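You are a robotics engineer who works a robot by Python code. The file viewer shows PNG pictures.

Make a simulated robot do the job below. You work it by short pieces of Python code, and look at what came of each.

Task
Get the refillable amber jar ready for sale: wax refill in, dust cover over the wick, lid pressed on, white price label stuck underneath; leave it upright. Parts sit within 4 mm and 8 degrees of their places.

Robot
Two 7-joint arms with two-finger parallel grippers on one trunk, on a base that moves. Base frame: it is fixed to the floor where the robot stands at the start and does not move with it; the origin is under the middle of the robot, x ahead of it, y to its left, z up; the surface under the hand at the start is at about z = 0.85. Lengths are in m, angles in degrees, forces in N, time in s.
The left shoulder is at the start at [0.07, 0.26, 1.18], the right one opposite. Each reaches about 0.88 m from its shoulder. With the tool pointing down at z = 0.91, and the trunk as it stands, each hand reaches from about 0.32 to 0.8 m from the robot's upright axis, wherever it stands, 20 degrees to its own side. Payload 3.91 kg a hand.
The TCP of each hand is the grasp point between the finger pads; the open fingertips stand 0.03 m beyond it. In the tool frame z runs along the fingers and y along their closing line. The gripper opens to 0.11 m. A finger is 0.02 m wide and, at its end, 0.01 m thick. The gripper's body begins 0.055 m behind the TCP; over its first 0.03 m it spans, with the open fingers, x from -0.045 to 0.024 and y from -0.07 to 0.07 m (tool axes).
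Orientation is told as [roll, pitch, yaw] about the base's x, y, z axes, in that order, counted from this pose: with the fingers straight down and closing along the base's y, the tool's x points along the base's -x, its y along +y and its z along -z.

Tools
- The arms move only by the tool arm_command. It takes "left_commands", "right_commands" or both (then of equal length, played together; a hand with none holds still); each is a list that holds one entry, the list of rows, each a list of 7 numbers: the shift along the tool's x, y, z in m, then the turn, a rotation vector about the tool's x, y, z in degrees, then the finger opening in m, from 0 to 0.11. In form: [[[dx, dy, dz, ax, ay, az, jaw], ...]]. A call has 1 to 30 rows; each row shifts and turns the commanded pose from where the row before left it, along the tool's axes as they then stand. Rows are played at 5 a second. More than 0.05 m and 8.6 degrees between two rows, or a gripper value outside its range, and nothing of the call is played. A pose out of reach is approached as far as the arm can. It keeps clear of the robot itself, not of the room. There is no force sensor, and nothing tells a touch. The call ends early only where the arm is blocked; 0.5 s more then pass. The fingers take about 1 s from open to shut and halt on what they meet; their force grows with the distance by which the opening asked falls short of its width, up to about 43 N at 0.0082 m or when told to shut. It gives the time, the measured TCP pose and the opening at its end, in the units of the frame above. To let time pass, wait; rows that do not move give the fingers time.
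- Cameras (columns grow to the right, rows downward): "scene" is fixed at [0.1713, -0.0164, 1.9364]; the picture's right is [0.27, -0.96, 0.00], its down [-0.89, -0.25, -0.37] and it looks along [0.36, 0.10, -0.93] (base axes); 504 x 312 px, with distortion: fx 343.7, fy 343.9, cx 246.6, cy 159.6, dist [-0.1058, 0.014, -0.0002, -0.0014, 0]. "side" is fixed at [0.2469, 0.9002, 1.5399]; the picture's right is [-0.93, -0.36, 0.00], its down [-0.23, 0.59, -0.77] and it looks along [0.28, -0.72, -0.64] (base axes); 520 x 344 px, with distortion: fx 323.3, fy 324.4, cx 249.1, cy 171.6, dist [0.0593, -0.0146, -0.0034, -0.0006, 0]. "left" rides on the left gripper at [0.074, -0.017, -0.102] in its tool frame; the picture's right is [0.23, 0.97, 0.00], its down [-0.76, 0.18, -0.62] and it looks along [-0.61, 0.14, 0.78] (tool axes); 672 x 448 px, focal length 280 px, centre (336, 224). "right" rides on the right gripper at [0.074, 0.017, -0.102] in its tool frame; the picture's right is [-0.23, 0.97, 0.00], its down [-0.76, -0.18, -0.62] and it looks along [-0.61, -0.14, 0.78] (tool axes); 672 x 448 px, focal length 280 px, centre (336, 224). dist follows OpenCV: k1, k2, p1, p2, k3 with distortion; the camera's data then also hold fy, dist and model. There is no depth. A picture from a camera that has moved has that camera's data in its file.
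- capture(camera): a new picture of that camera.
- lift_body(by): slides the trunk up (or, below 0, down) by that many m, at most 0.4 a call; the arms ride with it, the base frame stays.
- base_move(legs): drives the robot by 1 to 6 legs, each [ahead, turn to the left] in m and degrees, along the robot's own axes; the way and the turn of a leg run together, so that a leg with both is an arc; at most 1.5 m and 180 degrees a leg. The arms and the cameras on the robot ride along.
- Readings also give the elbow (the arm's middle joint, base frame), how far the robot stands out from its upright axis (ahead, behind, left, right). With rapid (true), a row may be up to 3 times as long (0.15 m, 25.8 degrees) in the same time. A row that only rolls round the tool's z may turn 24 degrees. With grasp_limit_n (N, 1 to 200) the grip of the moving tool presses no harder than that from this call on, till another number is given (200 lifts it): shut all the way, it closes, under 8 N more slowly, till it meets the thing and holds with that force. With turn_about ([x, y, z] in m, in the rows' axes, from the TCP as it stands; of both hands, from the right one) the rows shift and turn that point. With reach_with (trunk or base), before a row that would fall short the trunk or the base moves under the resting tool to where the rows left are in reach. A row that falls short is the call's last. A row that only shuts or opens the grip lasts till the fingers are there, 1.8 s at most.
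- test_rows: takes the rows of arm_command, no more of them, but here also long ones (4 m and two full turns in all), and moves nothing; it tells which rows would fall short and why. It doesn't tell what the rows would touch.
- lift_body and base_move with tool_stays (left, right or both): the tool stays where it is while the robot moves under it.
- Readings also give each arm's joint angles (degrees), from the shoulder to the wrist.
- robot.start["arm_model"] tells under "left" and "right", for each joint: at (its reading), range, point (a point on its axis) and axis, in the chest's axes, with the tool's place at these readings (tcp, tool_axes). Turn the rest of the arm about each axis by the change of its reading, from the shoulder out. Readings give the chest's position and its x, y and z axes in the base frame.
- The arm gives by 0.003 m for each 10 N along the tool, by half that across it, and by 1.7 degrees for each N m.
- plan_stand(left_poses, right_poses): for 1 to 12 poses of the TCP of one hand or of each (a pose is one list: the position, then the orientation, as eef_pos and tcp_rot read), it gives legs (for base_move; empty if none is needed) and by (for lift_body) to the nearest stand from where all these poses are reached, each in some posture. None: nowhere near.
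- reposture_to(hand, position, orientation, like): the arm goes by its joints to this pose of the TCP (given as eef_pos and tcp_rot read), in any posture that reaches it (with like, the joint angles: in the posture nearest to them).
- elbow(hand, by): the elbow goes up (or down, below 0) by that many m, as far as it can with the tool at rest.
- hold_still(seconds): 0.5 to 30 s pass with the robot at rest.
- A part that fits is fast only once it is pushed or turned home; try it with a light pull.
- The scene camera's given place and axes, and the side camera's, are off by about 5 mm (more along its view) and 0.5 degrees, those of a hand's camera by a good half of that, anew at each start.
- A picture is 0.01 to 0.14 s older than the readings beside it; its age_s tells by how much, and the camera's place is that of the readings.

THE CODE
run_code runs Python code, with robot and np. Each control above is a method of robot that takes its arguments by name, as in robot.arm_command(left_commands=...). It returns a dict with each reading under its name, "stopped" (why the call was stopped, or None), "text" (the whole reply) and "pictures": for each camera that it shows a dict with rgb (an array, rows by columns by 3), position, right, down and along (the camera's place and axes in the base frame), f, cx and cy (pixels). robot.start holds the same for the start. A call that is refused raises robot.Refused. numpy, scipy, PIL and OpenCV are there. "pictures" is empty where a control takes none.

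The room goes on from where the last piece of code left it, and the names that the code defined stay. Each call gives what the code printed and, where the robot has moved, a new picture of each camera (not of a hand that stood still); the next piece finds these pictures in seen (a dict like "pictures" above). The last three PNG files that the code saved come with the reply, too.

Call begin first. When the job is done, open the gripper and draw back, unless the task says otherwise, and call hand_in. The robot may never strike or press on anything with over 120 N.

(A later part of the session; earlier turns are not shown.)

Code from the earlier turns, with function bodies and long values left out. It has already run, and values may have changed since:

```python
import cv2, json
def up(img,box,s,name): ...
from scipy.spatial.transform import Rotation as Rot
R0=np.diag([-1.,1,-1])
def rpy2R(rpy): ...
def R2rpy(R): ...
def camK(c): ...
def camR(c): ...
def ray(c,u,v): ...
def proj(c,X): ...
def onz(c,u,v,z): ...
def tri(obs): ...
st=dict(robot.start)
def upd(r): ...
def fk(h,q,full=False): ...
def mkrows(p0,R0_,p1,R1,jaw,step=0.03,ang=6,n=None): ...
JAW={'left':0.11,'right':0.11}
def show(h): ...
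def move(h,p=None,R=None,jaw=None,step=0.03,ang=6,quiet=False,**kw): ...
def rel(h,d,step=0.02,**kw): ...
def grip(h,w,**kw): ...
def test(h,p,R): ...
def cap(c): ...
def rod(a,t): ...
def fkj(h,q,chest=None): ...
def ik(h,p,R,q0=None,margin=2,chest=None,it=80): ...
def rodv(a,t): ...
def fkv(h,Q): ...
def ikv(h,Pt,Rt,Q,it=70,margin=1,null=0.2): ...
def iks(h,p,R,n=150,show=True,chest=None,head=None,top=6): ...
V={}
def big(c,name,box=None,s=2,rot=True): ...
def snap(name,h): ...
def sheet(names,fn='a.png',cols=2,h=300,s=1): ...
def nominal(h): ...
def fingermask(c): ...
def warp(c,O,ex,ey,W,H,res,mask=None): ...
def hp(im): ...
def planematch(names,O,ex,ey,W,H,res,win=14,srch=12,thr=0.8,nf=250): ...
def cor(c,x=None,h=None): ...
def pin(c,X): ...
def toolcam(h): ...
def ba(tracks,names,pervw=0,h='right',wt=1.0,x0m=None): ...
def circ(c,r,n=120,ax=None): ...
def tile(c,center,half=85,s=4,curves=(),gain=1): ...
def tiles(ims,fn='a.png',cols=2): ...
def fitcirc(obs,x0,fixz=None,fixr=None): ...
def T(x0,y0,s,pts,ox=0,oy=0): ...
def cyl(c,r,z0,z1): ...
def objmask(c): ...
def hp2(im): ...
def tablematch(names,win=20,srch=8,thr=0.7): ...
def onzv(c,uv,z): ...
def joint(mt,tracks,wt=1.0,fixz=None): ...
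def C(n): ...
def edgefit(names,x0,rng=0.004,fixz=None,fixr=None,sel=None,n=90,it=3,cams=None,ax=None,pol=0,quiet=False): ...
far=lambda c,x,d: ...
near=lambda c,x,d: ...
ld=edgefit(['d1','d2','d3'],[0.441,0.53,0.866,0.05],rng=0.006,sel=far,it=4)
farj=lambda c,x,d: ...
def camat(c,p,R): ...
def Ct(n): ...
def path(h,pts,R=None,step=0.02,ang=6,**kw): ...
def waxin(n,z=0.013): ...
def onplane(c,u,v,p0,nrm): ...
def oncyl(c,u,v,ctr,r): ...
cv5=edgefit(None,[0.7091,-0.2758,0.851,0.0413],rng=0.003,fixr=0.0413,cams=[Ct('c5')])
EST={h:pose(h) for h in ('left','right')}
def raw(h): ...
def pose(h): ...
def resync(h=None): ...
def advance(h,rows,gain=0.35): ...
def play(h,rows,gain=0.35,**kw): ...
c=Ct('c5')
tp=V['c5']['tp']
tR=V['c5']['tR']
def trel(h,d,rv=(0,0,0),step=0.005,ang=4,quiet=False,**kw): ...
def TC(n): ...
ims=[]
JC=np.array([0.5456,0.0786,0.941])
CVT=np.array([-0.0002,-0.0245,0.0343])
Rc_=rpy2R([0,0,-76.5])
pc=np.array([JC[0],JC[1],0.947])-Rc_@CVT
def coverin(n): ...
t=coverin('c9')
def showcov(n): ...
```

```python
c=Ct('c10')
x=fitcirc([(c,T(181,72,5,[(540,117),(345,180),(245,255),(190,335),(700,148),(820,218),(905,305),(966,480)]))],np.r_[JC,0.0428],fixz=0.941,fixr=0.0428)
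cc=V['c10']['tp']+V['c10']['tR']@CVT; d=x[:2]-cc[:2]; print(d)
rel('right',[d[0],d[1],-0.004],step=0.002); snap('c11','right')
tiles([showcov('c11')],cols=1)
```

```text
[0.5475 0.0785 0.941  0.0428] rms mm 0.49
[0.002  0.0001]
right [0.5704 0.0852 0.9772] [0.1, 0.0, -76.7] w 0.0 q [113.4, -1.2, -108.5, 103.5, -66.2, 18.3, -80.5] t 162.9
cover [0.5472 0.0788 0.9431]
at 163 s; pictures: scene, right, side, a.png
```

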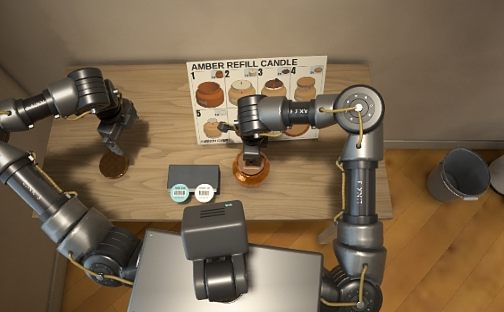

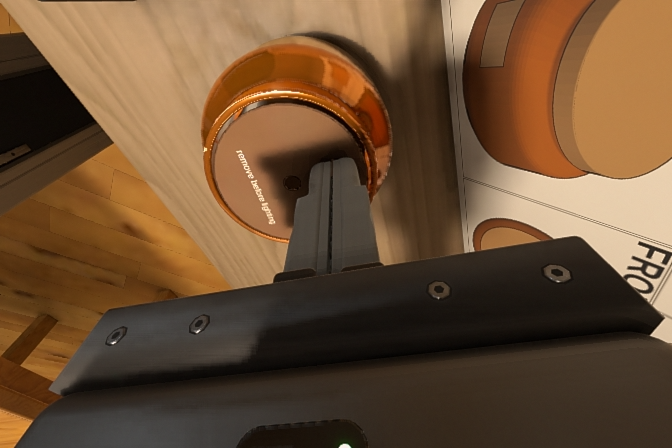

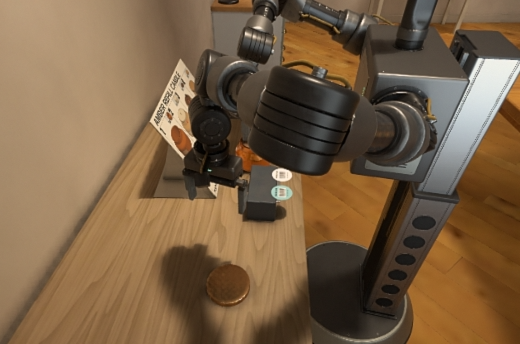

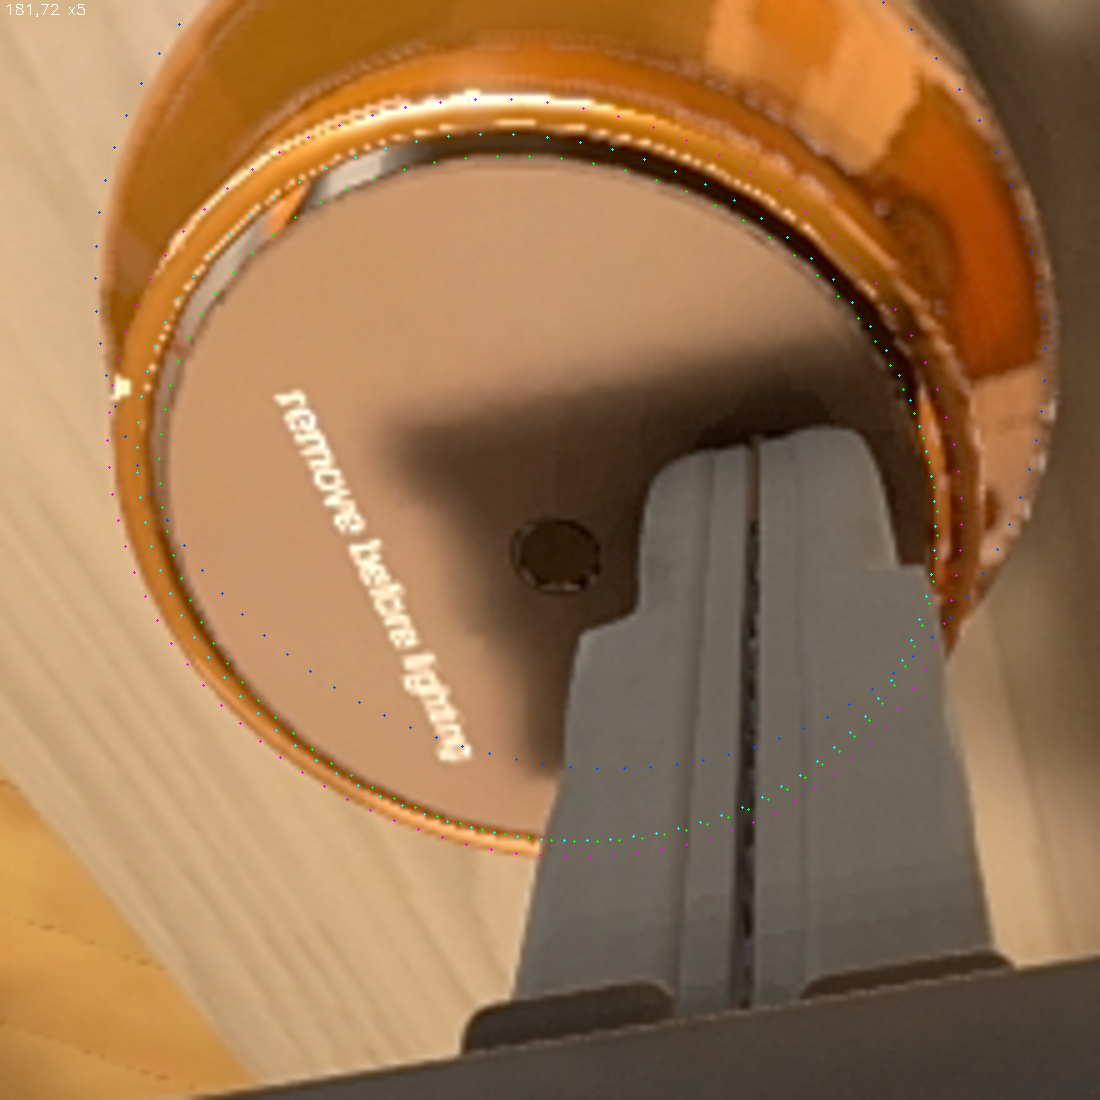

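```python
rel('right',[0,0,-0.021],step=0.003); coverin('c12')
p,R=pose('right'); dz=0.9145-(p+R@CVT)[2]
rel('right',[0,0,dz],step=0.002); coverin('c13')
tiles([tile(TC(n),R0@CVT,half=110,s=3,gain=1.8) for n in ['c12','c13']])
```

```text
right [0.5706 0.0835 0.9557] [0.1, -0.1, -76.5] w 0.0 q [111.0, -1.6, -109.8, 103.4, -65.5, 15.7, -80.6] t 164.9
cover in tool [-0.0012 -0.0245  0.0359]
right [0.5684 0.0837 0.9485] [0.1, -0.1, -76.5] w 0.0 q [110.3, -1.8, -110.2, 103.3, -65.3, 15.0, -80.5] t 166.0
cover in tool [-0.002  -0.0239  0.036 ]
at 166 s; pictures: scene, right, side, a.png
```

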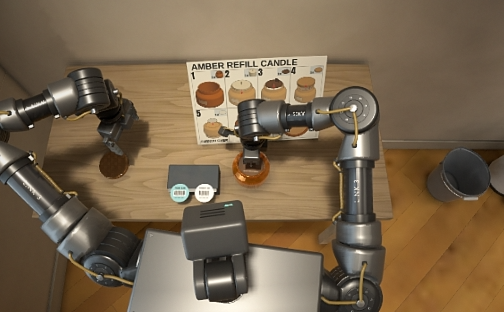

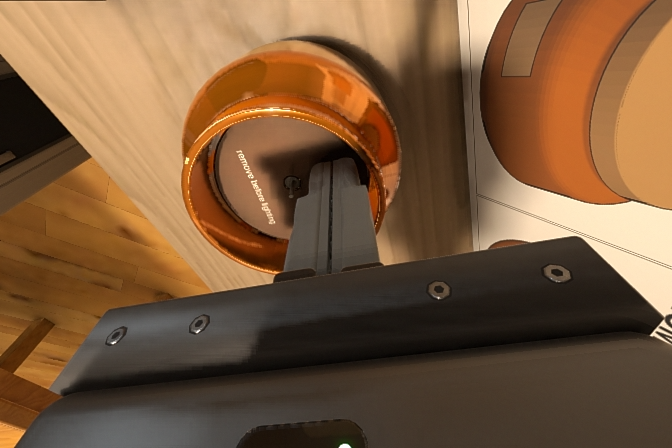

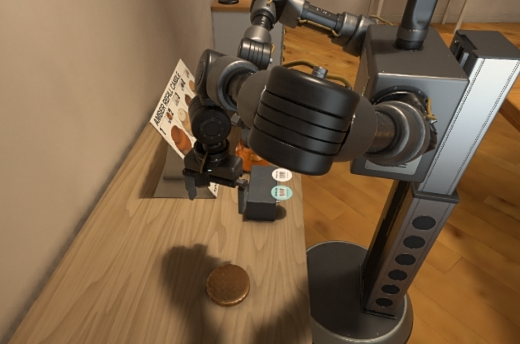

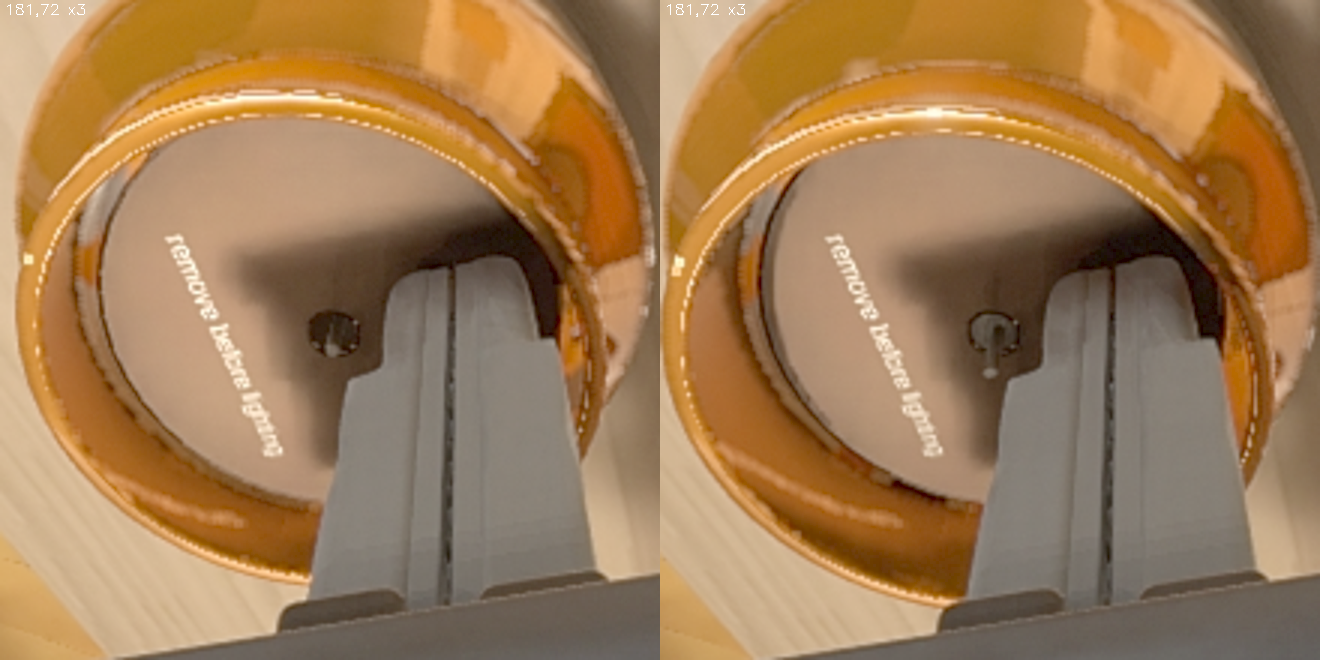

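```python
rel('right',[0,0,-0.0015],step=0.002)
grip('right',0.005)
rel('right',[0,0,0.045],step=0.005)
grip('right',0.11)
move('right',[JC[0],JC[1],0.995],[0,0,-76.5]); snap('c14','right')
move('right',[JC[0],JC[1]-0.01,0.995],[0,0,-175],ang=8); snap('c15','right')
path('right',[([0.54,0.0,1.05],[0,0,-175]),([0.56,-0.22,1.06],[0,0,-175])],step=0.03)
cj=edgefit(['c14','c15'],[JC[0],JC[1],0.913,0.0413],rng=0.002,sel=farj,fixr=0.0413)
tiles([tile(C(n),cj[:3],half=110,s=3,curves=[circ(cj[:3],0.0413,60),[cj[:3],cj[:3]+[0,0,0.012]]],gain=1.3) for n in ['c14','c15']])
```

```text
right [0.5701 0.0849 0.9494] [0.0, 0.0, -76.7] w 0.0 q [110.2, -1.8, -110.2, 103.2, -65.2, 14.9, -80.6] t 166.3
right [0.5701 0.0844 0.9473] [-0.2, -0.1, -76.5] w 0.0037 q [110.1, -1.9, -110.4, 102.9, -65.2, 15.1, -81.0] t 166.9
right [0.571  0.0837 0.9926] [-0.1, 0.0, -76.4] w 0.0037 q [114.7, -0.8, -107.1, 103.3, -67.3, 20.3, -81.2] t 169.4
right [0.5707 0.0854 0.9928] [-0.2, -0.1, -76.4] w 0.1102 q [114.7, -0.9, -107.2, 103.0, -67.3, 20.3, -81.4] t 170.8
right [0.5447 0.0787 0.9948] [0.0, 0.1, -76.4] w 0.1102 q [115.0, -0.2, -105.0, 108.9, -67.6, 19.0, -76.0] t 171.5
right [0.5466 0.0687 0.9941] [0.1, -0.3, -174.9] w 0.1102 q [114.2, 1.2, -104.1, 110.3, -68.9, 18.3, 22.3] t 174.5
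right [ 0.5583 -0.2194  1.0613] [-0.1, 0.1, -174.8] w 0.1102 q [133.7, 45.4, -116.9, 133.9, -73.4, 25.2, -1.9] t 177.3
[0.5473 0.078  0.9133 0.0413] n [38, 41] med mm 0.28
at 177 s; pictures: scene, right, side, a.png
```

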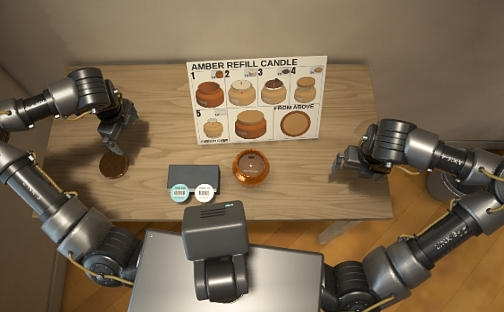

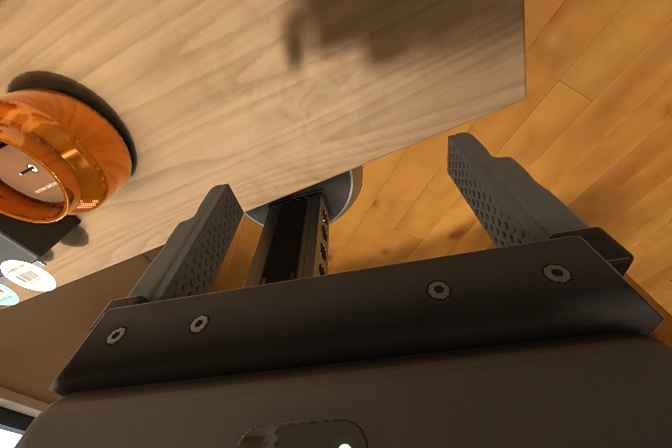

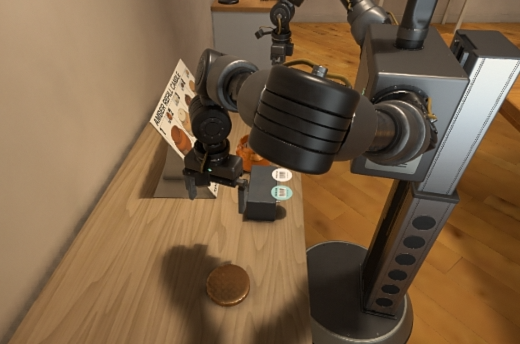

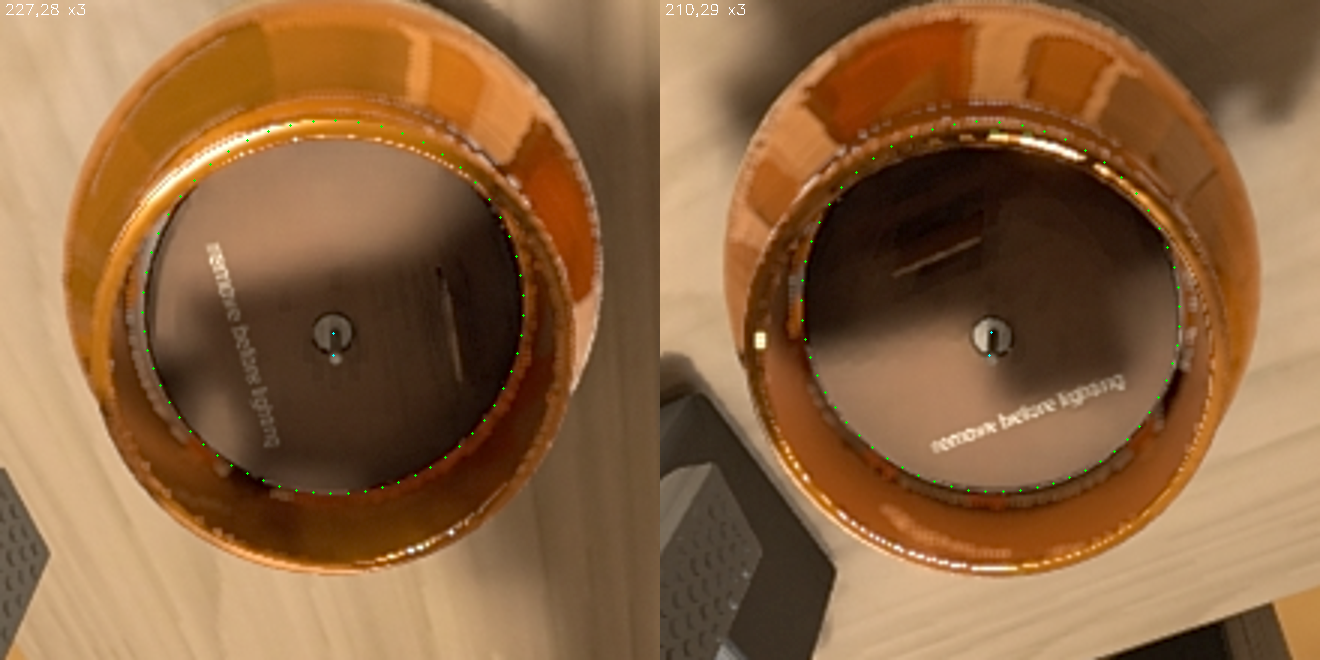

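```python
resync('left')
move('left',[0.4405,0.5332,0.97],[0,0,-90])
move('left',[0.4405,0.5332,0.91],[0,0,-90],step=0.015); snap('d4','left')
x=edgefit(None,np.r_[ld[:3],0.0492],rng=0.004,sel=far,cams=[Ct('d4')],fixr=0.0492); print(x[:3]-V['d4']['tp'])
x2=edgefit(None,np.r_[ld[:3],0.0492],rng=0.004,sel=far,cams=[Ct('d4')],fixz=0.8641); print(x2[:3]-V['d4']['tp'])
tiles([tile(Ct('d4'),x[:3],half=110,s=5,curves=[circ(x[:3],x[3],90),circ([x[0],x[1],0.85],x[3],90)],gain=1.5)],cols=1)
```

```text
left [0.4399 0.5326 0.9688] [0.2, 0.0, -89.8] w 0.1095 q [136.5, 68.8, -138.5, 124.4, -77.9, 10.1, 42.1] t 178.8
left [0.4411 0.5342 0.9098] [-0.3, -0.1, -89.7] w 0.1095 q [123.4, 69.8, -134.9, 122.1, -73.4, 2.7, 40.5] t 180.2
[0.4393 0.5351 0.8646 0.0492] n [54] med mm 0.24
[-0.0014  0.0016 -0.0453]
[0.4394 0.5349 0.8641 0.0493] n [55] med mm 0.26
[-0.0013  0.0013 -0.0458]
at 180 s; pictures: scene, left, side, a.png
```

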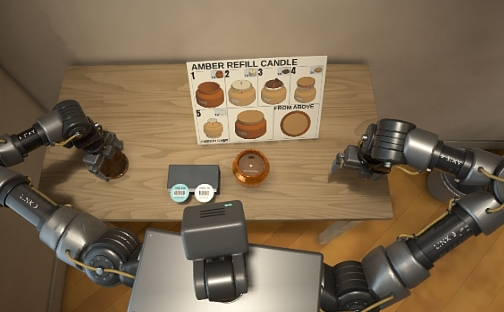

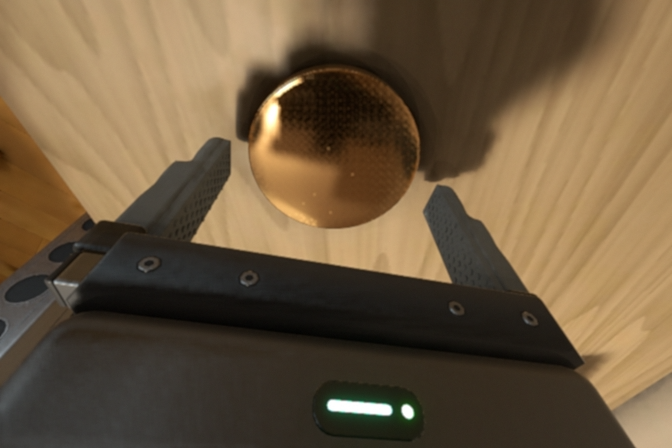

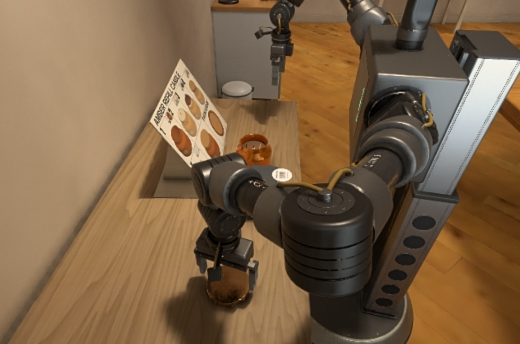

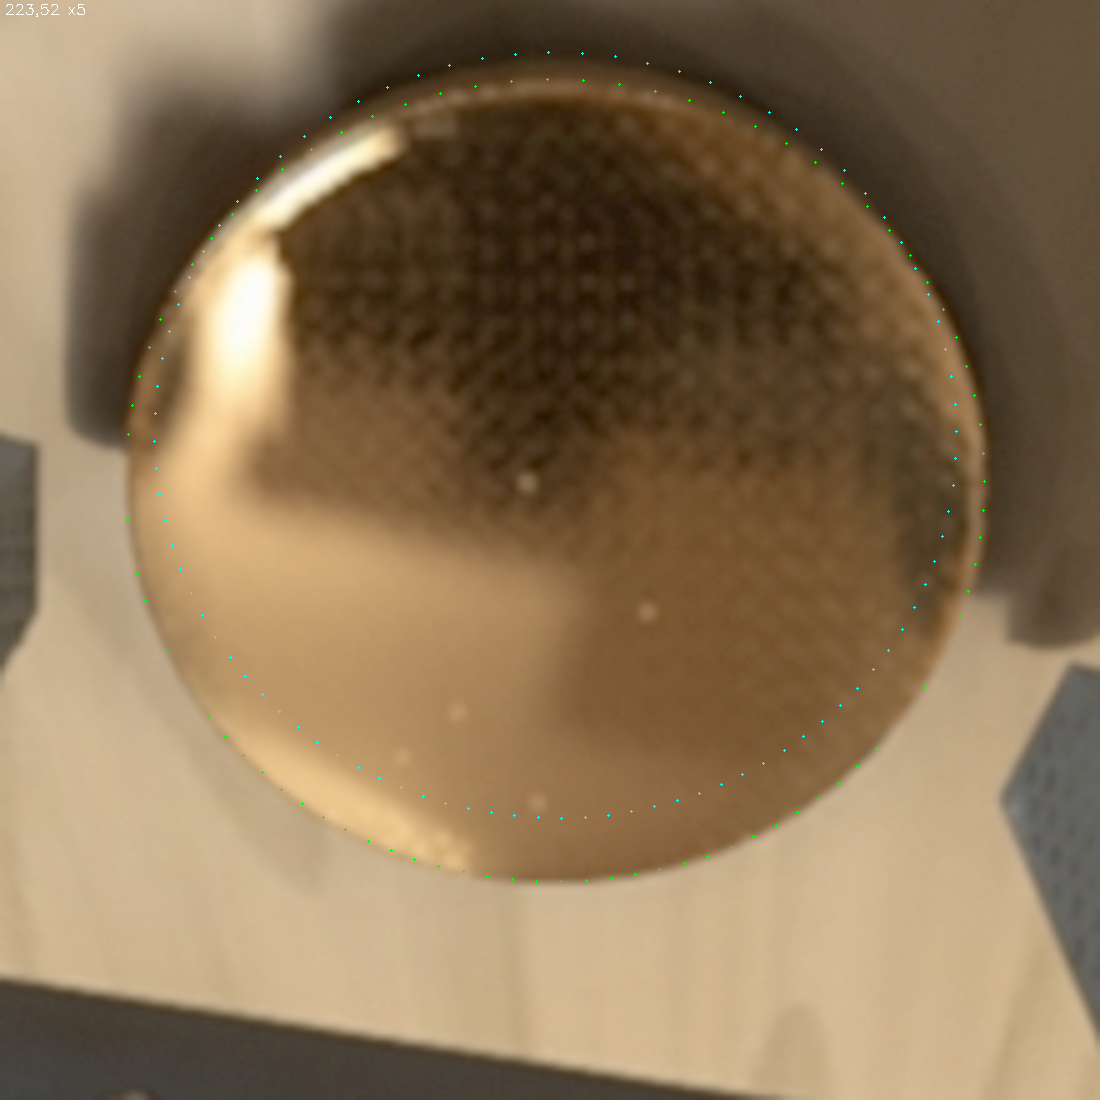

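```python
rel('left',[-0.0013,0.0014,0],step=0.005)
rel('left',[0,0,-0.028],step=0.006)
def lidin(n,z=0.0175,quiet=False):
    snap(n,'left'); c=TC(n); c['w']=0
    w=edgefit(None,[0,0,-z,0.0492],rng=0.003,sel=lambda c,x,d: d[0]>0.4 or (abs(d[1])>0.6 and d[0]<-0.4),fixr=0.0492,cams=[c],quiet=True); t=R0@w[:3]; print(n,'lid top in tool',t,'w',st['left_gripper_width']); return t
lidin('d5')
grip('left',0.103); grip('left',0.0); lidin('d6')
rel('left',[0,0,0.006],step=0.003); lidin('d7')
p,_=pose('left')
path('left',[p+[0.05,-0.02,0],p+[0.02,-0.05,0],p+[0.07,-0.08,0]],step=0.015); t=lidin('d8')
tiles([tile(TC(n),R0@t,half=110,s=3,curves=[circ(R0@t,0.0492,60)],gain=1.4) for n in ['d6','d8']])
```

```text
left [0.4417 0.5351 0.9094] [-0.3, -0.1, -89.7] w 0.1095 q [123.5, 70.2, -134.9, 122.2, -73.5, 2.6, 40.2] t 180.8
left [0.4401 0.5355 0.8817] [-0.3, -0.1, -89.7] w 0.1095 q [117.0, 70.6, -132.0, 120.9, -71.8, -0.5, 39.2] t 182.5
d5 lid top in tool [ 0.0001 -0.0001  0.0172] w 0.1095
left [0.44   0.5345 0.8821] [-0.3, -0.1, -89.7] w 0.1027 q [116.9, 70.4, -132.0, 121.0, -71.7, -0.6, 39.4] t 183.1
left [0.4397 0.5345 0.8822] [-0.3, 0.0, -89.8] w 0.1017 q [116.9, 70.5, -131.9, 121.0, -71.8, -0.6, 39.3] t 184.1
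d6 lid top in tool [ 0.0009 -0.0005  0.0171] w 0.1017
left [0.4402 0.5352 0.8871] [-0.3, 0.0, -89.8] w 0.1017 q [117.8, 70.7, -131.5, 121.4, -72.8, 0.2, 39.6] t 185.0
d7 lid top in tool [ 0.001  -0.0006  0.017 ] w 0.1017
left [0.509  0.4544 0.8879] [-0.3, -0.2, -89.7] w 0.1017 q [111.4, 53.2, -127.1, 118.5, -67.0, 2.4, 53.7] t 187.8
d8 lid top in tool [ 0.001  -0.0006  0.017 ] w 0.1017
at 188 s; pictures: scene, left, side, a.png
```

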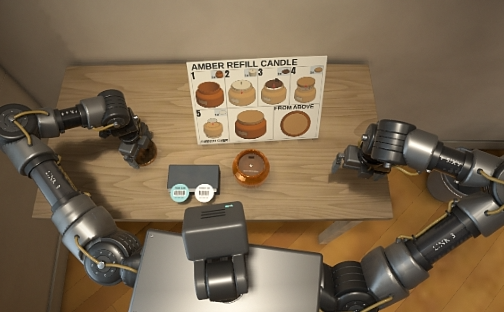

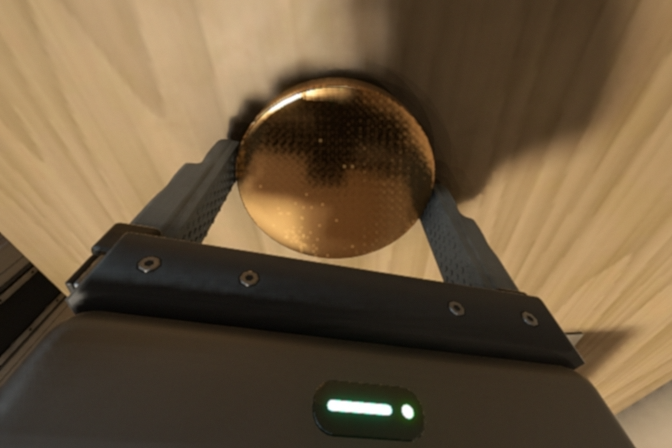

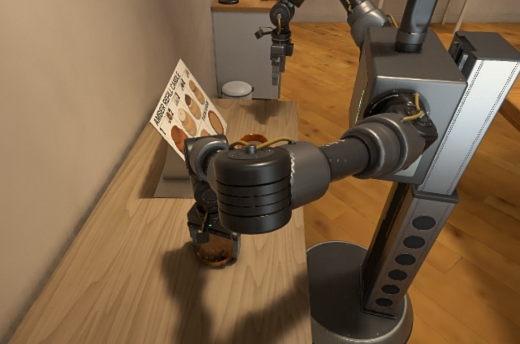

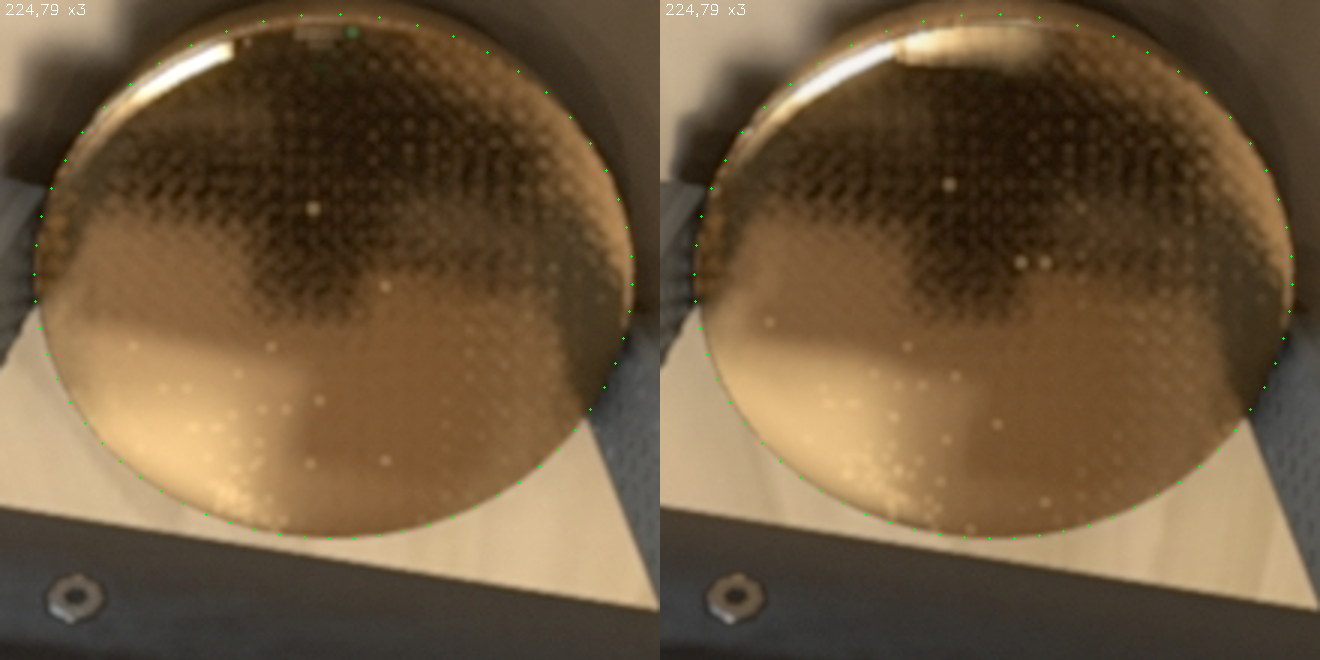

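```python
LT=np.array([0.001,-0.0005,0.017])
Rl=rpy2R([-0.3,0,-90])
ok=True
for p in [[0.52,0.42,0.93],[0.53,0.38,0.99],[0.535,0.24,1.0],[0.5462,0.0776,1.0]]:
    move('left',p,Rl,step=0.012,quiet=True); t=lidin('d9')
    if np.linalg.norm(t-LT)>0.002 or st['left_gripper_width']<0.09: ok=False;break
def showlid(n,s=5):
    c=Ct(n);a=V[n]['tp']+V[n]['tR']@LT;print('lid',a)
    return tile(c,a,half=115,s=s,curves=[circ(a,0.0492,90),circ(a-[0,0,0.0145],0.0492,90),circ(JC,0.0457,90),circ([JC[0],JC[1],0.905],0.06,90)],gain=1.3)
if ok:
    move('left',[0.5462,0.0776,0.982],Rl,step=0.006); snap('d10','left'); tiles([showlid('d10')],cols=1)
```

```text
d9 lid top in tool [0.0001 0.     0.018 ] w 0.1017
d9 lid top in tool [-0.0003 -0.      0.0184] w 0.1017
d9 lid top in tool [0.0001 0.0002 0.018 ] w 0.1017
d9 lid top in tool [ 0.0006 -0.0002  0.0177] w 0.1017
left [0.5467 0.077  0.9822] [-0.4, 0.0, -90.2] w 0.1017 q [113.6, -0.4, -106.2, 109.3, -66.7, 17.3, 101.5] t 198.7
lid [0.5458 0.0784 0.9651]
at 199 s; pictures: scene, left, side, a.png
```

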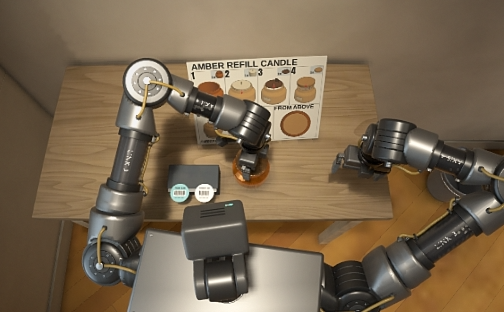

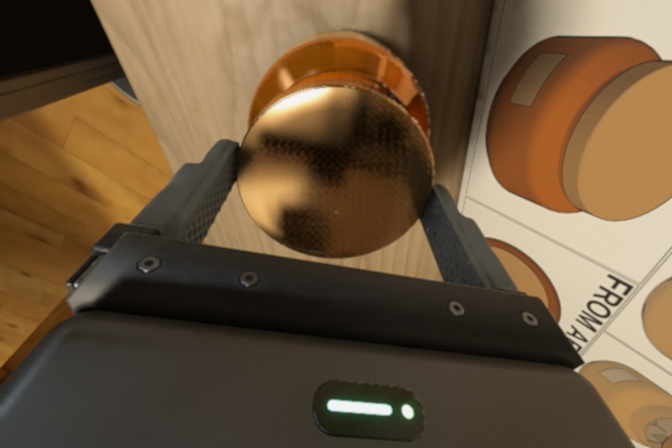

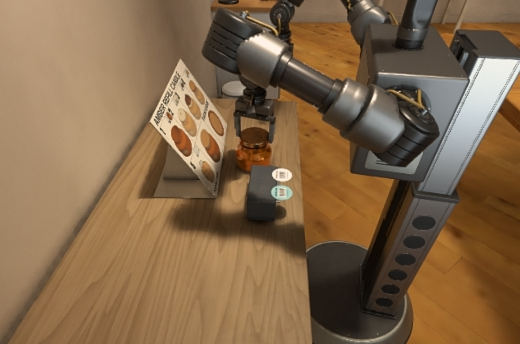

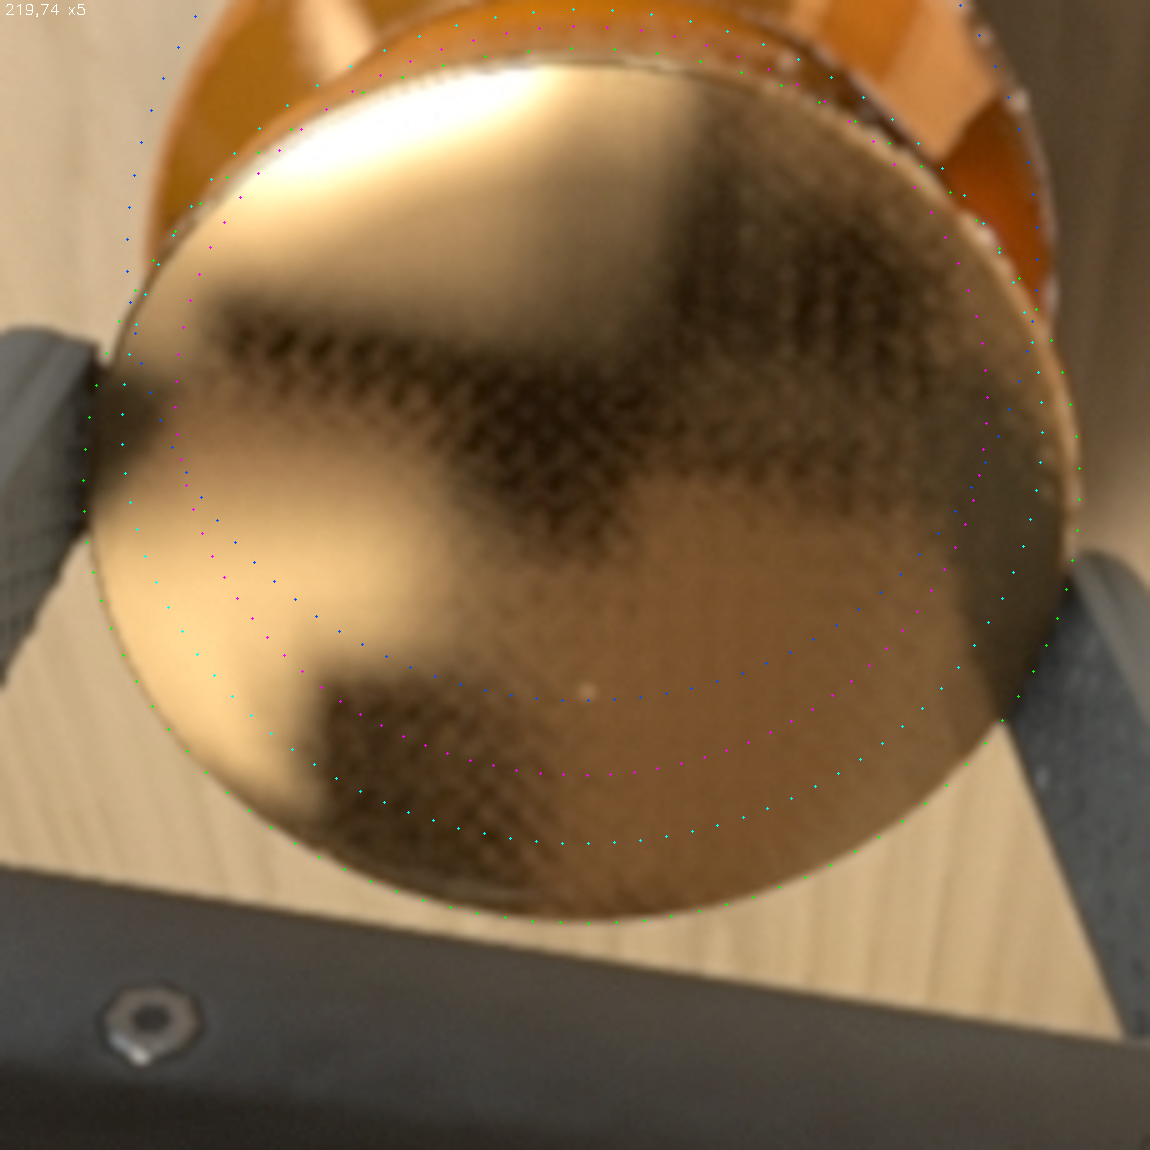

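```python
def silfit(c,x0,z=0.903,r=0.0598):
    return edgefit(None,[x0[0],x0[1],z,r],rng=0.004,fixz=z,fixr=r,cams=[c],sel=lambda c,x,d: -0.62<d[:2]@(x[:2]-c['position'][:2])/np.linalg.norm(x[:2]-c['position'][:2])<-0.12,it=4,n=240)
for n in ['w14','j2','j4','w8']:
    c=Ct(n); c['w']=0
    a=silfit(c,JC); b=edgefit(None,np.r_[JC,0.0457],rng=0.0025,sel=lambda c,x,d: 0.1<d[:2]@(x[:2]-c['position'][:2])/np.linalg.norm(x[:2]-c['position'][:2])<0.9,fixz=0.941,fixr=0.0457,cams=[c]); print(n,'rim - sil',b[:2]-a[:2])
c=Ct('d10'); c['w']=0; a=silfit(c,JC+[0.002,0,0])
show('right')
iks('right',[0.53,-0.055,0.975],[0,-61,80]); test('right',[0.53,-0.1,0.99],[0,-61,80])
```

```text
[0.5468 0.0785 0.903  0.0598] n [40] med mm 0.13
[0.5466 0.0812 0.941  0.0457] n [26] med mm 0.2
w14 rim - sil [-0.0002  0.0026]
[0.5473 0.0796 0.903  0.0598] n [40] med mm 0.26
[0.5478 0.0803 0.941  0.0457] n [29] med mm 0.26
j2 rim - sil [0.0005 0.0006]
[0.5454 0.0791 0.903  0.0598] n [42] med mm 0.25
[0.5461 0.0794 0.941  0.0457] n [27] med mm 0.41
j4 rim - sil [0.0006 0.0003]
[0.5456 0.0786 0.903  0.0598] n [39] med mm 0.33
[0.5459 0.0793 0.941  0.0457] n [28] med mm 0.38
w8 rim - sil [0.0003 0.0007]
[0.5479 0.0795 0.903  0.0598] n [41] med mm 0.32
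right [ 0.5607 -0.2194  1.0602] [0.0, 0.1, -174.9] w 0.1102 q [134.3, 45.2, -117.8, 133.9, -72.8, 25.1, -1.9] t 198.7
right [ 0.53  -0.055  0.975] [ -0. -61.  80.]
    [86, 61, -107, 142, -15, -15, 77] m 2 elbow [ 0.48 -0.52  1.15]
    [64, 62, -76, 142, -31, -14, 80] m 2 elbow [ 0.46 -0.52  1.09]
    [-65, 136, 20, 142, 24, -14, 71] m 1 elbow [ 0.53 -0.44  1.27]
every row is in reach
at 199 s; pictures: scene, side
```

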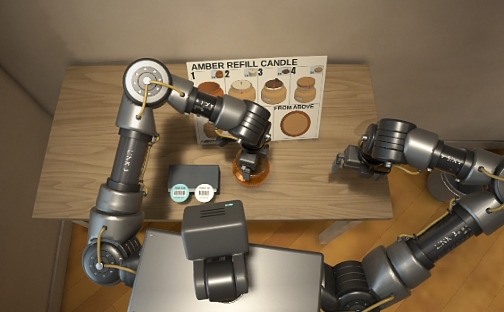

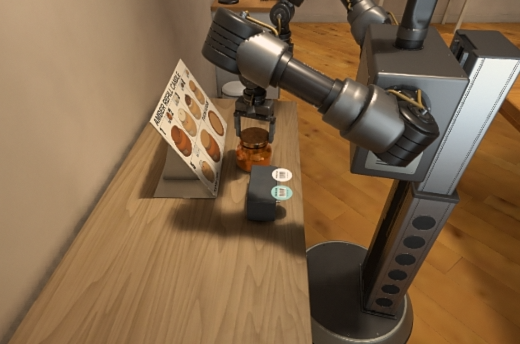

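```python
rel('left',[0.0022,0.0015,-0.005],step=0.003)
path('right',[([0.58,-0.14,1.05],[0,-25,120]),([0.56,-0.10,1.01],[0,-52,88]),([0.555,-0.055,0.98],[0,-52,88])],step=0.02,ang=7)
snap('s1','right'); snap('d11','left')
c=Ct('d11'); c['w']=0; a=silfit(c,JC+[0.002,0,0]); print('lid',V['d11']['tp']+V['d11']['tR']@[0.0005,-0.0002,0.0176])
tiles([tile(Ct('s1'),JC,half=90,s=7,gain=1.3)],cols=1)
```

```text
left [0.5493 0.0801 0.9768] [-0.4, -0.1, -90.2] w 0.1017 q [113.0, -0.2, -106.8, 108.9, -66.6, 16.7, 100.8] t 199.5
right [ 0.5576 -0.0552  0.9792] [0.1, -51.6, 88.1] w 0.1102 q [96.9, 55.5, -109.3, 134.5, -25.9, -2.2, 83.3] t 203.7
[0.5474 0.0787 0.903  0.0598] n [41] med mm 0.32
lid [0.5485 0.0798 0.9594]
at 204 s; pictures: scene, right, left, side, a.png
```

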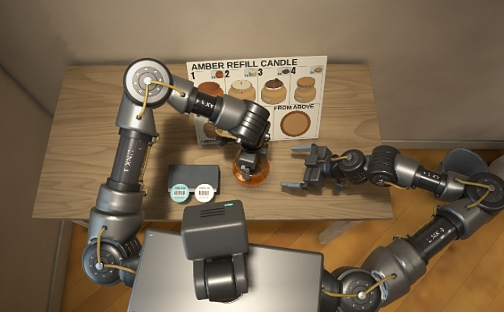

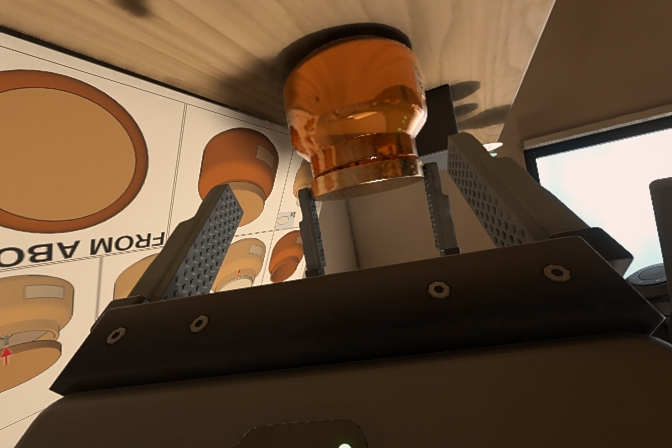

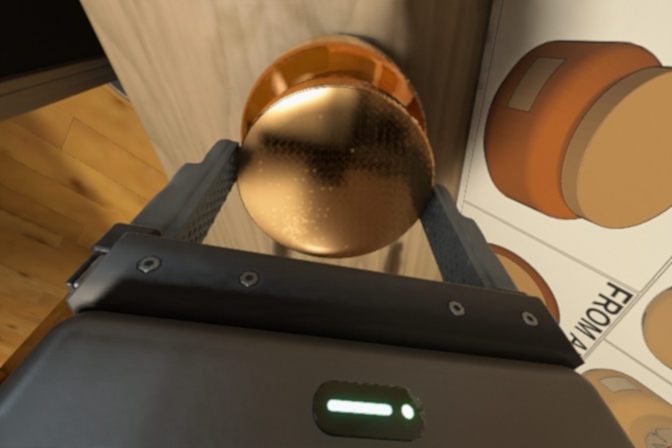

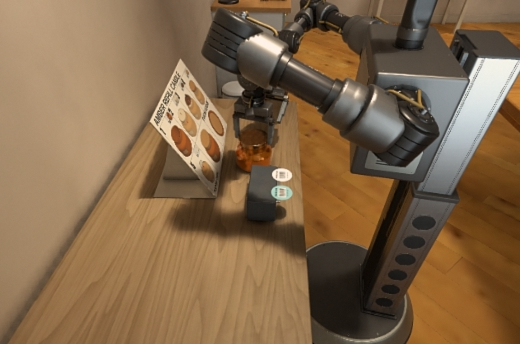

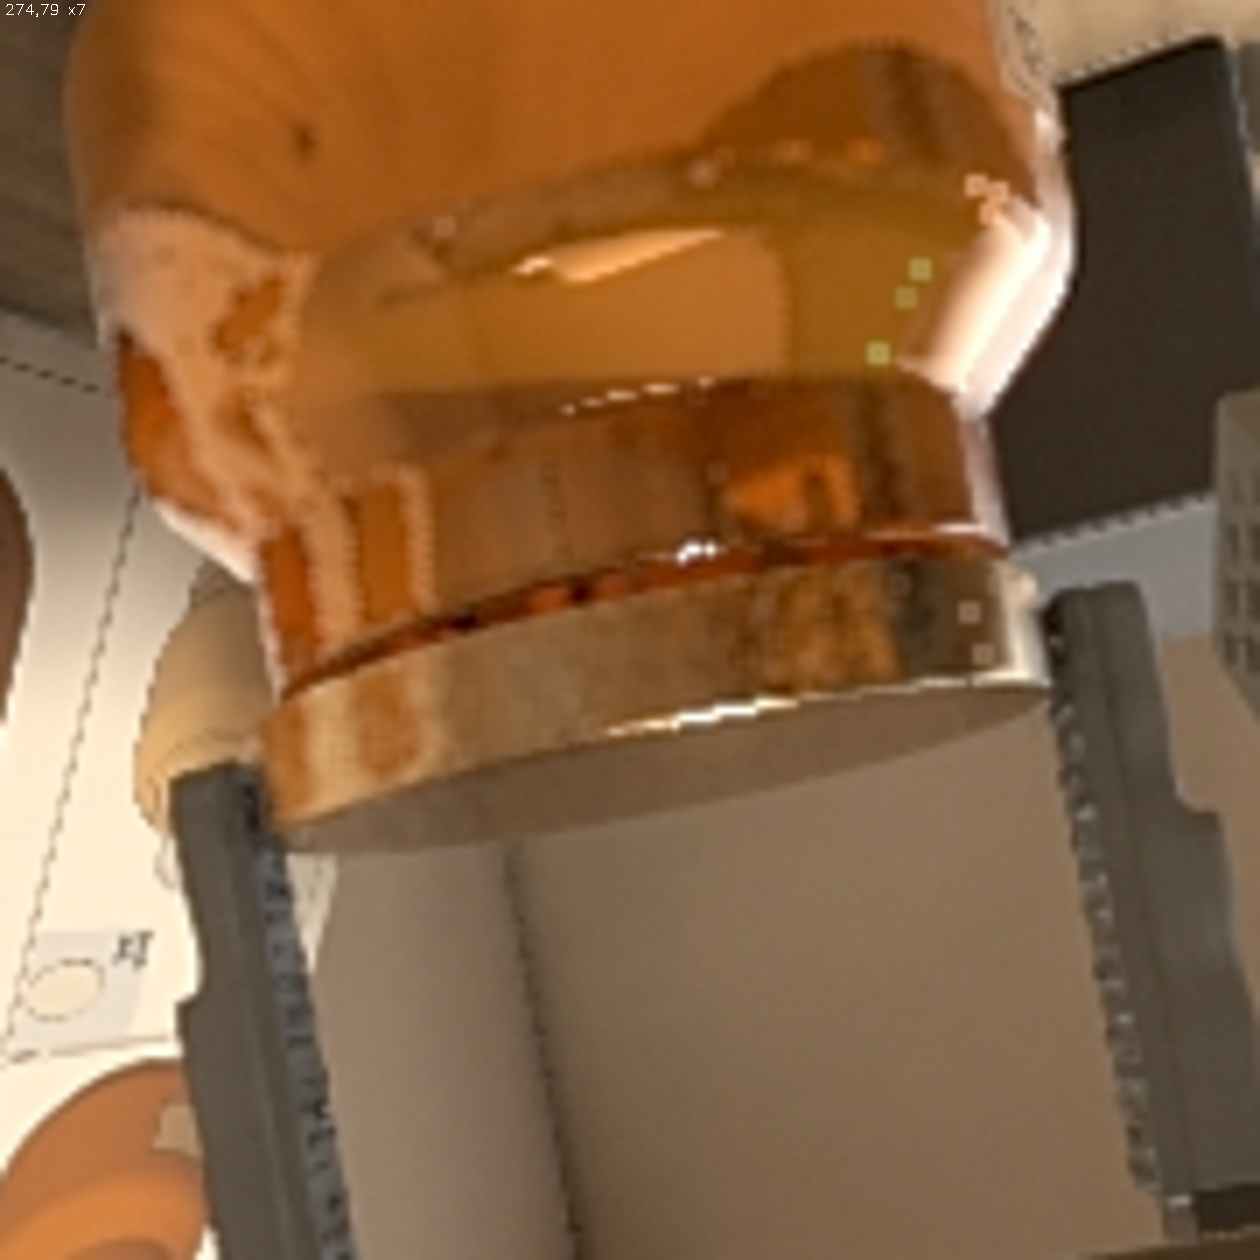

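```python
def sideview(n,ctr=None,W=0.16,H=0.13,res=0.0002,z0=0.975,grid=True,gain=1.3):
    c=Ct(n); ctr=JC if ctr is None else ctr; d=ctr[:2]-c['position'][:2]; d/=np.linalg.norm(d); e=np.array([d[1],-d[0],0])
    im=warp(c,np.array([ctr[0],ctr[1],z0])-e*W/2,e,np.array([0,0,-1.]),int(W/res),int(H/res),res)[0]
    im=(255*(im/255.)**(1/gain)).astype(np.uint8)
    if grid:
        for z in np.arange(np.ceil((z0-H)*100)/100,z0,0.01):
            y=int((z0-z)/res); cv2.line(im,(0,y),(25,y),(0,255,0),1); cv2.line(im,(im.shape[1]-25,y),(im.shape[1],y),(0,255,0),1); cv2.putText(im,'%.2f'%z,(28,y+4),0,0.4,(0,255,0),1)
    return im
ims=[sideview('s1',H=0.08)]
for k,d in enumerate([[0,-0.0005,-0.004],[0,0,-0.004],[0,0,-0.004]]):
    rel('left',d,step=0.002,gain=0.2); lidin('d12'); snap('s%d'%(k+2),'right'); ims.append(sideview('s%d'%(k+2),H=0.08))
tiles(ims)
```

```text
left [0.5482 0.0788 0.9719] [-0.4, -0.1, -90.2] w 0.1017 q [113.2, -0.5, -107.8, 108.9, -65.4, 16.6, 101.0] t 204.5
d12 lid top in tool [0.0003 0.0003 0.0181] w 0.1017
left [0.5486 0.0804 0.9679] [-0.4, 0.0, -90.2] w 0.1017 q [112.7, -0.6, -108.1, 109.0, -65.4, 16.0, 101.1] t 205.6
d12 lid top in tool [0.0002 0.0003 0.0182] w 0.1017
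left [0.5482 0.0784 0.9649] [-0.4, 0.0, -90.2] w 0.1017 q [112.3, -0.7, -108.3, 108.8, -65.3, 15.6, 100.9] t 206.4
d12 lid top in tool [0.0003 0.0002 0.018 ] w 0.1017
at 206 s; pictures: scene, left, side, a.png
```

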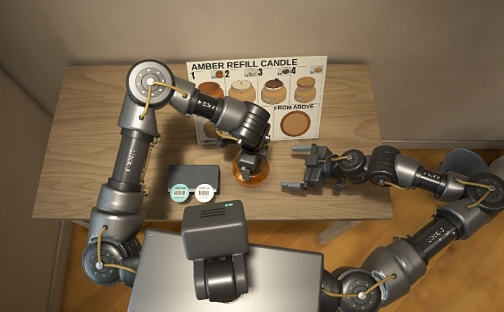

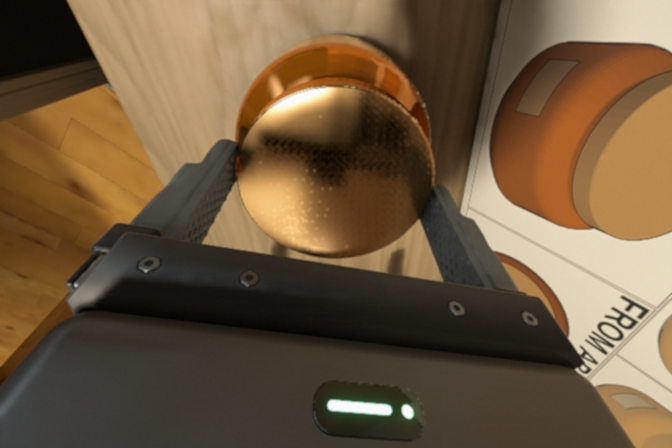

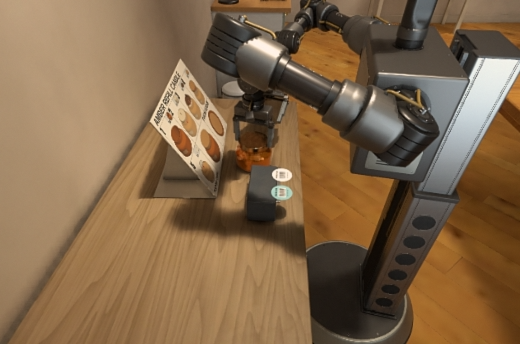

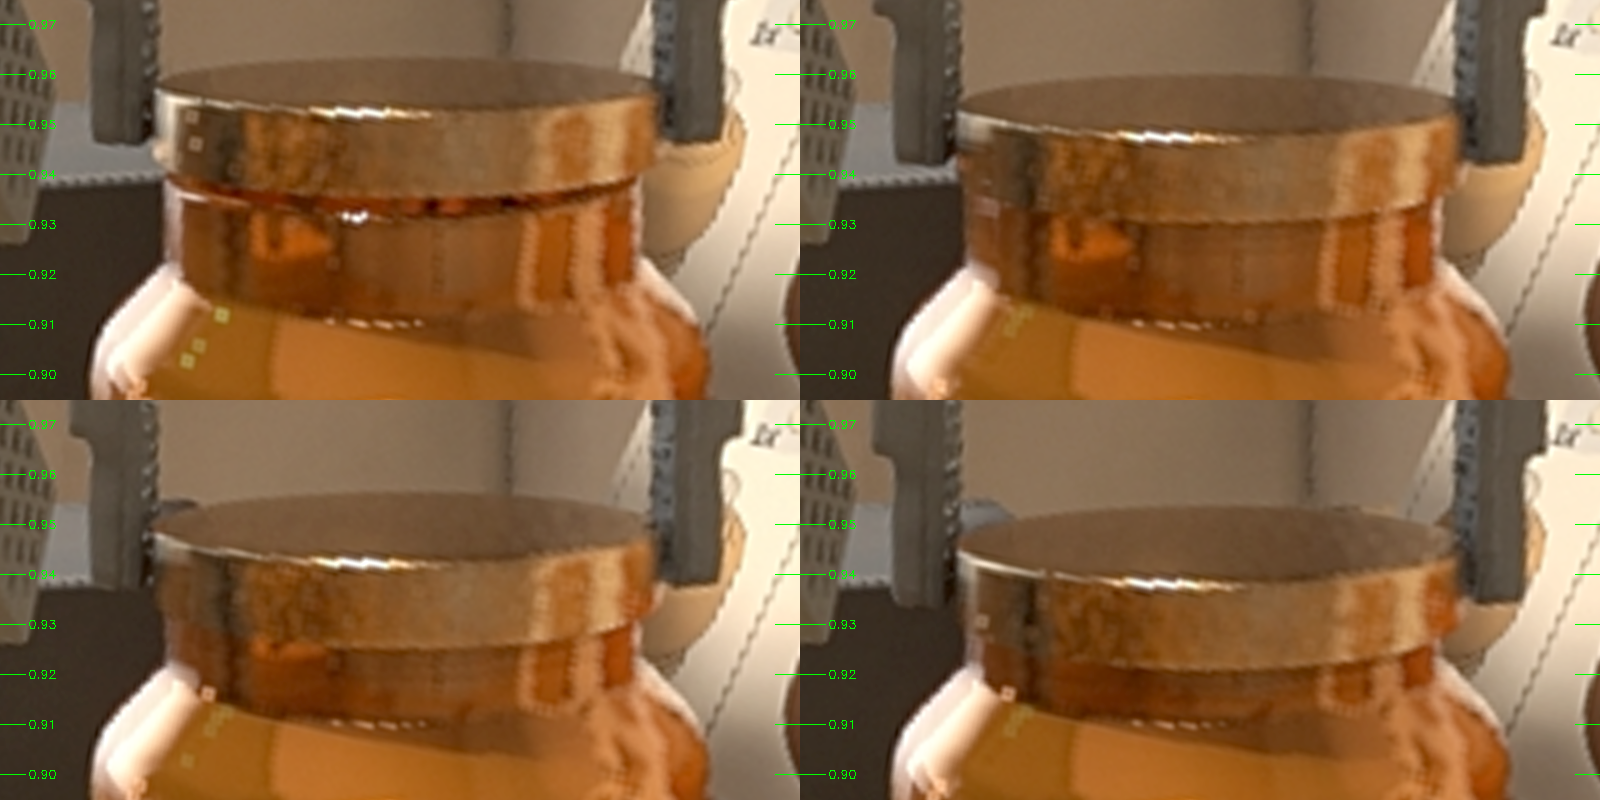

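```python
ims=[]
for k in range(4):
    r=rel('left',[0,0,-0.003],step=0.0015,gain=0.0); lidin('d12'); snap('s%d'%(k+5),'right'); ims.append(sideview('s%d'%(k+5),H=0.08)); print('   cmd z',EST['left'][0][2])
    if r['stopped']: break
tiles(ims)
```

```text
left [0.5475 0.0792 0.9611] [-0.4, 0.0, -90.2] w 0.1017 q [111.9, -0.8, -108.5, 108.9, -65.2, 15.1, 101.0] t 207.4
d12 lid top in tool [0.0003 0.0002 0.0181] w 0.1017
   cmd z 0.9616506560000001
left [0.5474 0.0793 0.961 ] [-0.4, -0.1, -90.2] w 0.1017 q [111.8, -0.8, -108.5, 108.8, -65.2, 15.2, 100.9] t 208.1
d12 lid top in tool [0.0003 0.0002 0.018 ] w 0.1017
   cmd z 0.9586506560000001
  off command by [-1.2  0.2  5.3] mm [-0.1  0.  -0. ] deg
left [0.5474 0.0792 0.961 ] [-0.4, -0.1, -90.2] w 0.1017 q [111.8, -0.8, -108.5, 108.7, -65.3, 15.2, 100.8] t 208.8
d12 lid top in tool [0.0004 0.0003 0.0179] w 0.1017
   cmd z 0.961
left [0.5473 0.0792 0.9611] [-0.4, -0.1, -90.2] w 0.1017 q [111.7, -0.8, -108.5, 108.6, -65.3, 15.2, 100.8] t 209.5
d12 lid top in tool [0.0003 0.0002 0.0181] w 0.1017
   cmd z 0.958
at 210 s; pictures: scene, left, side, a.png
```

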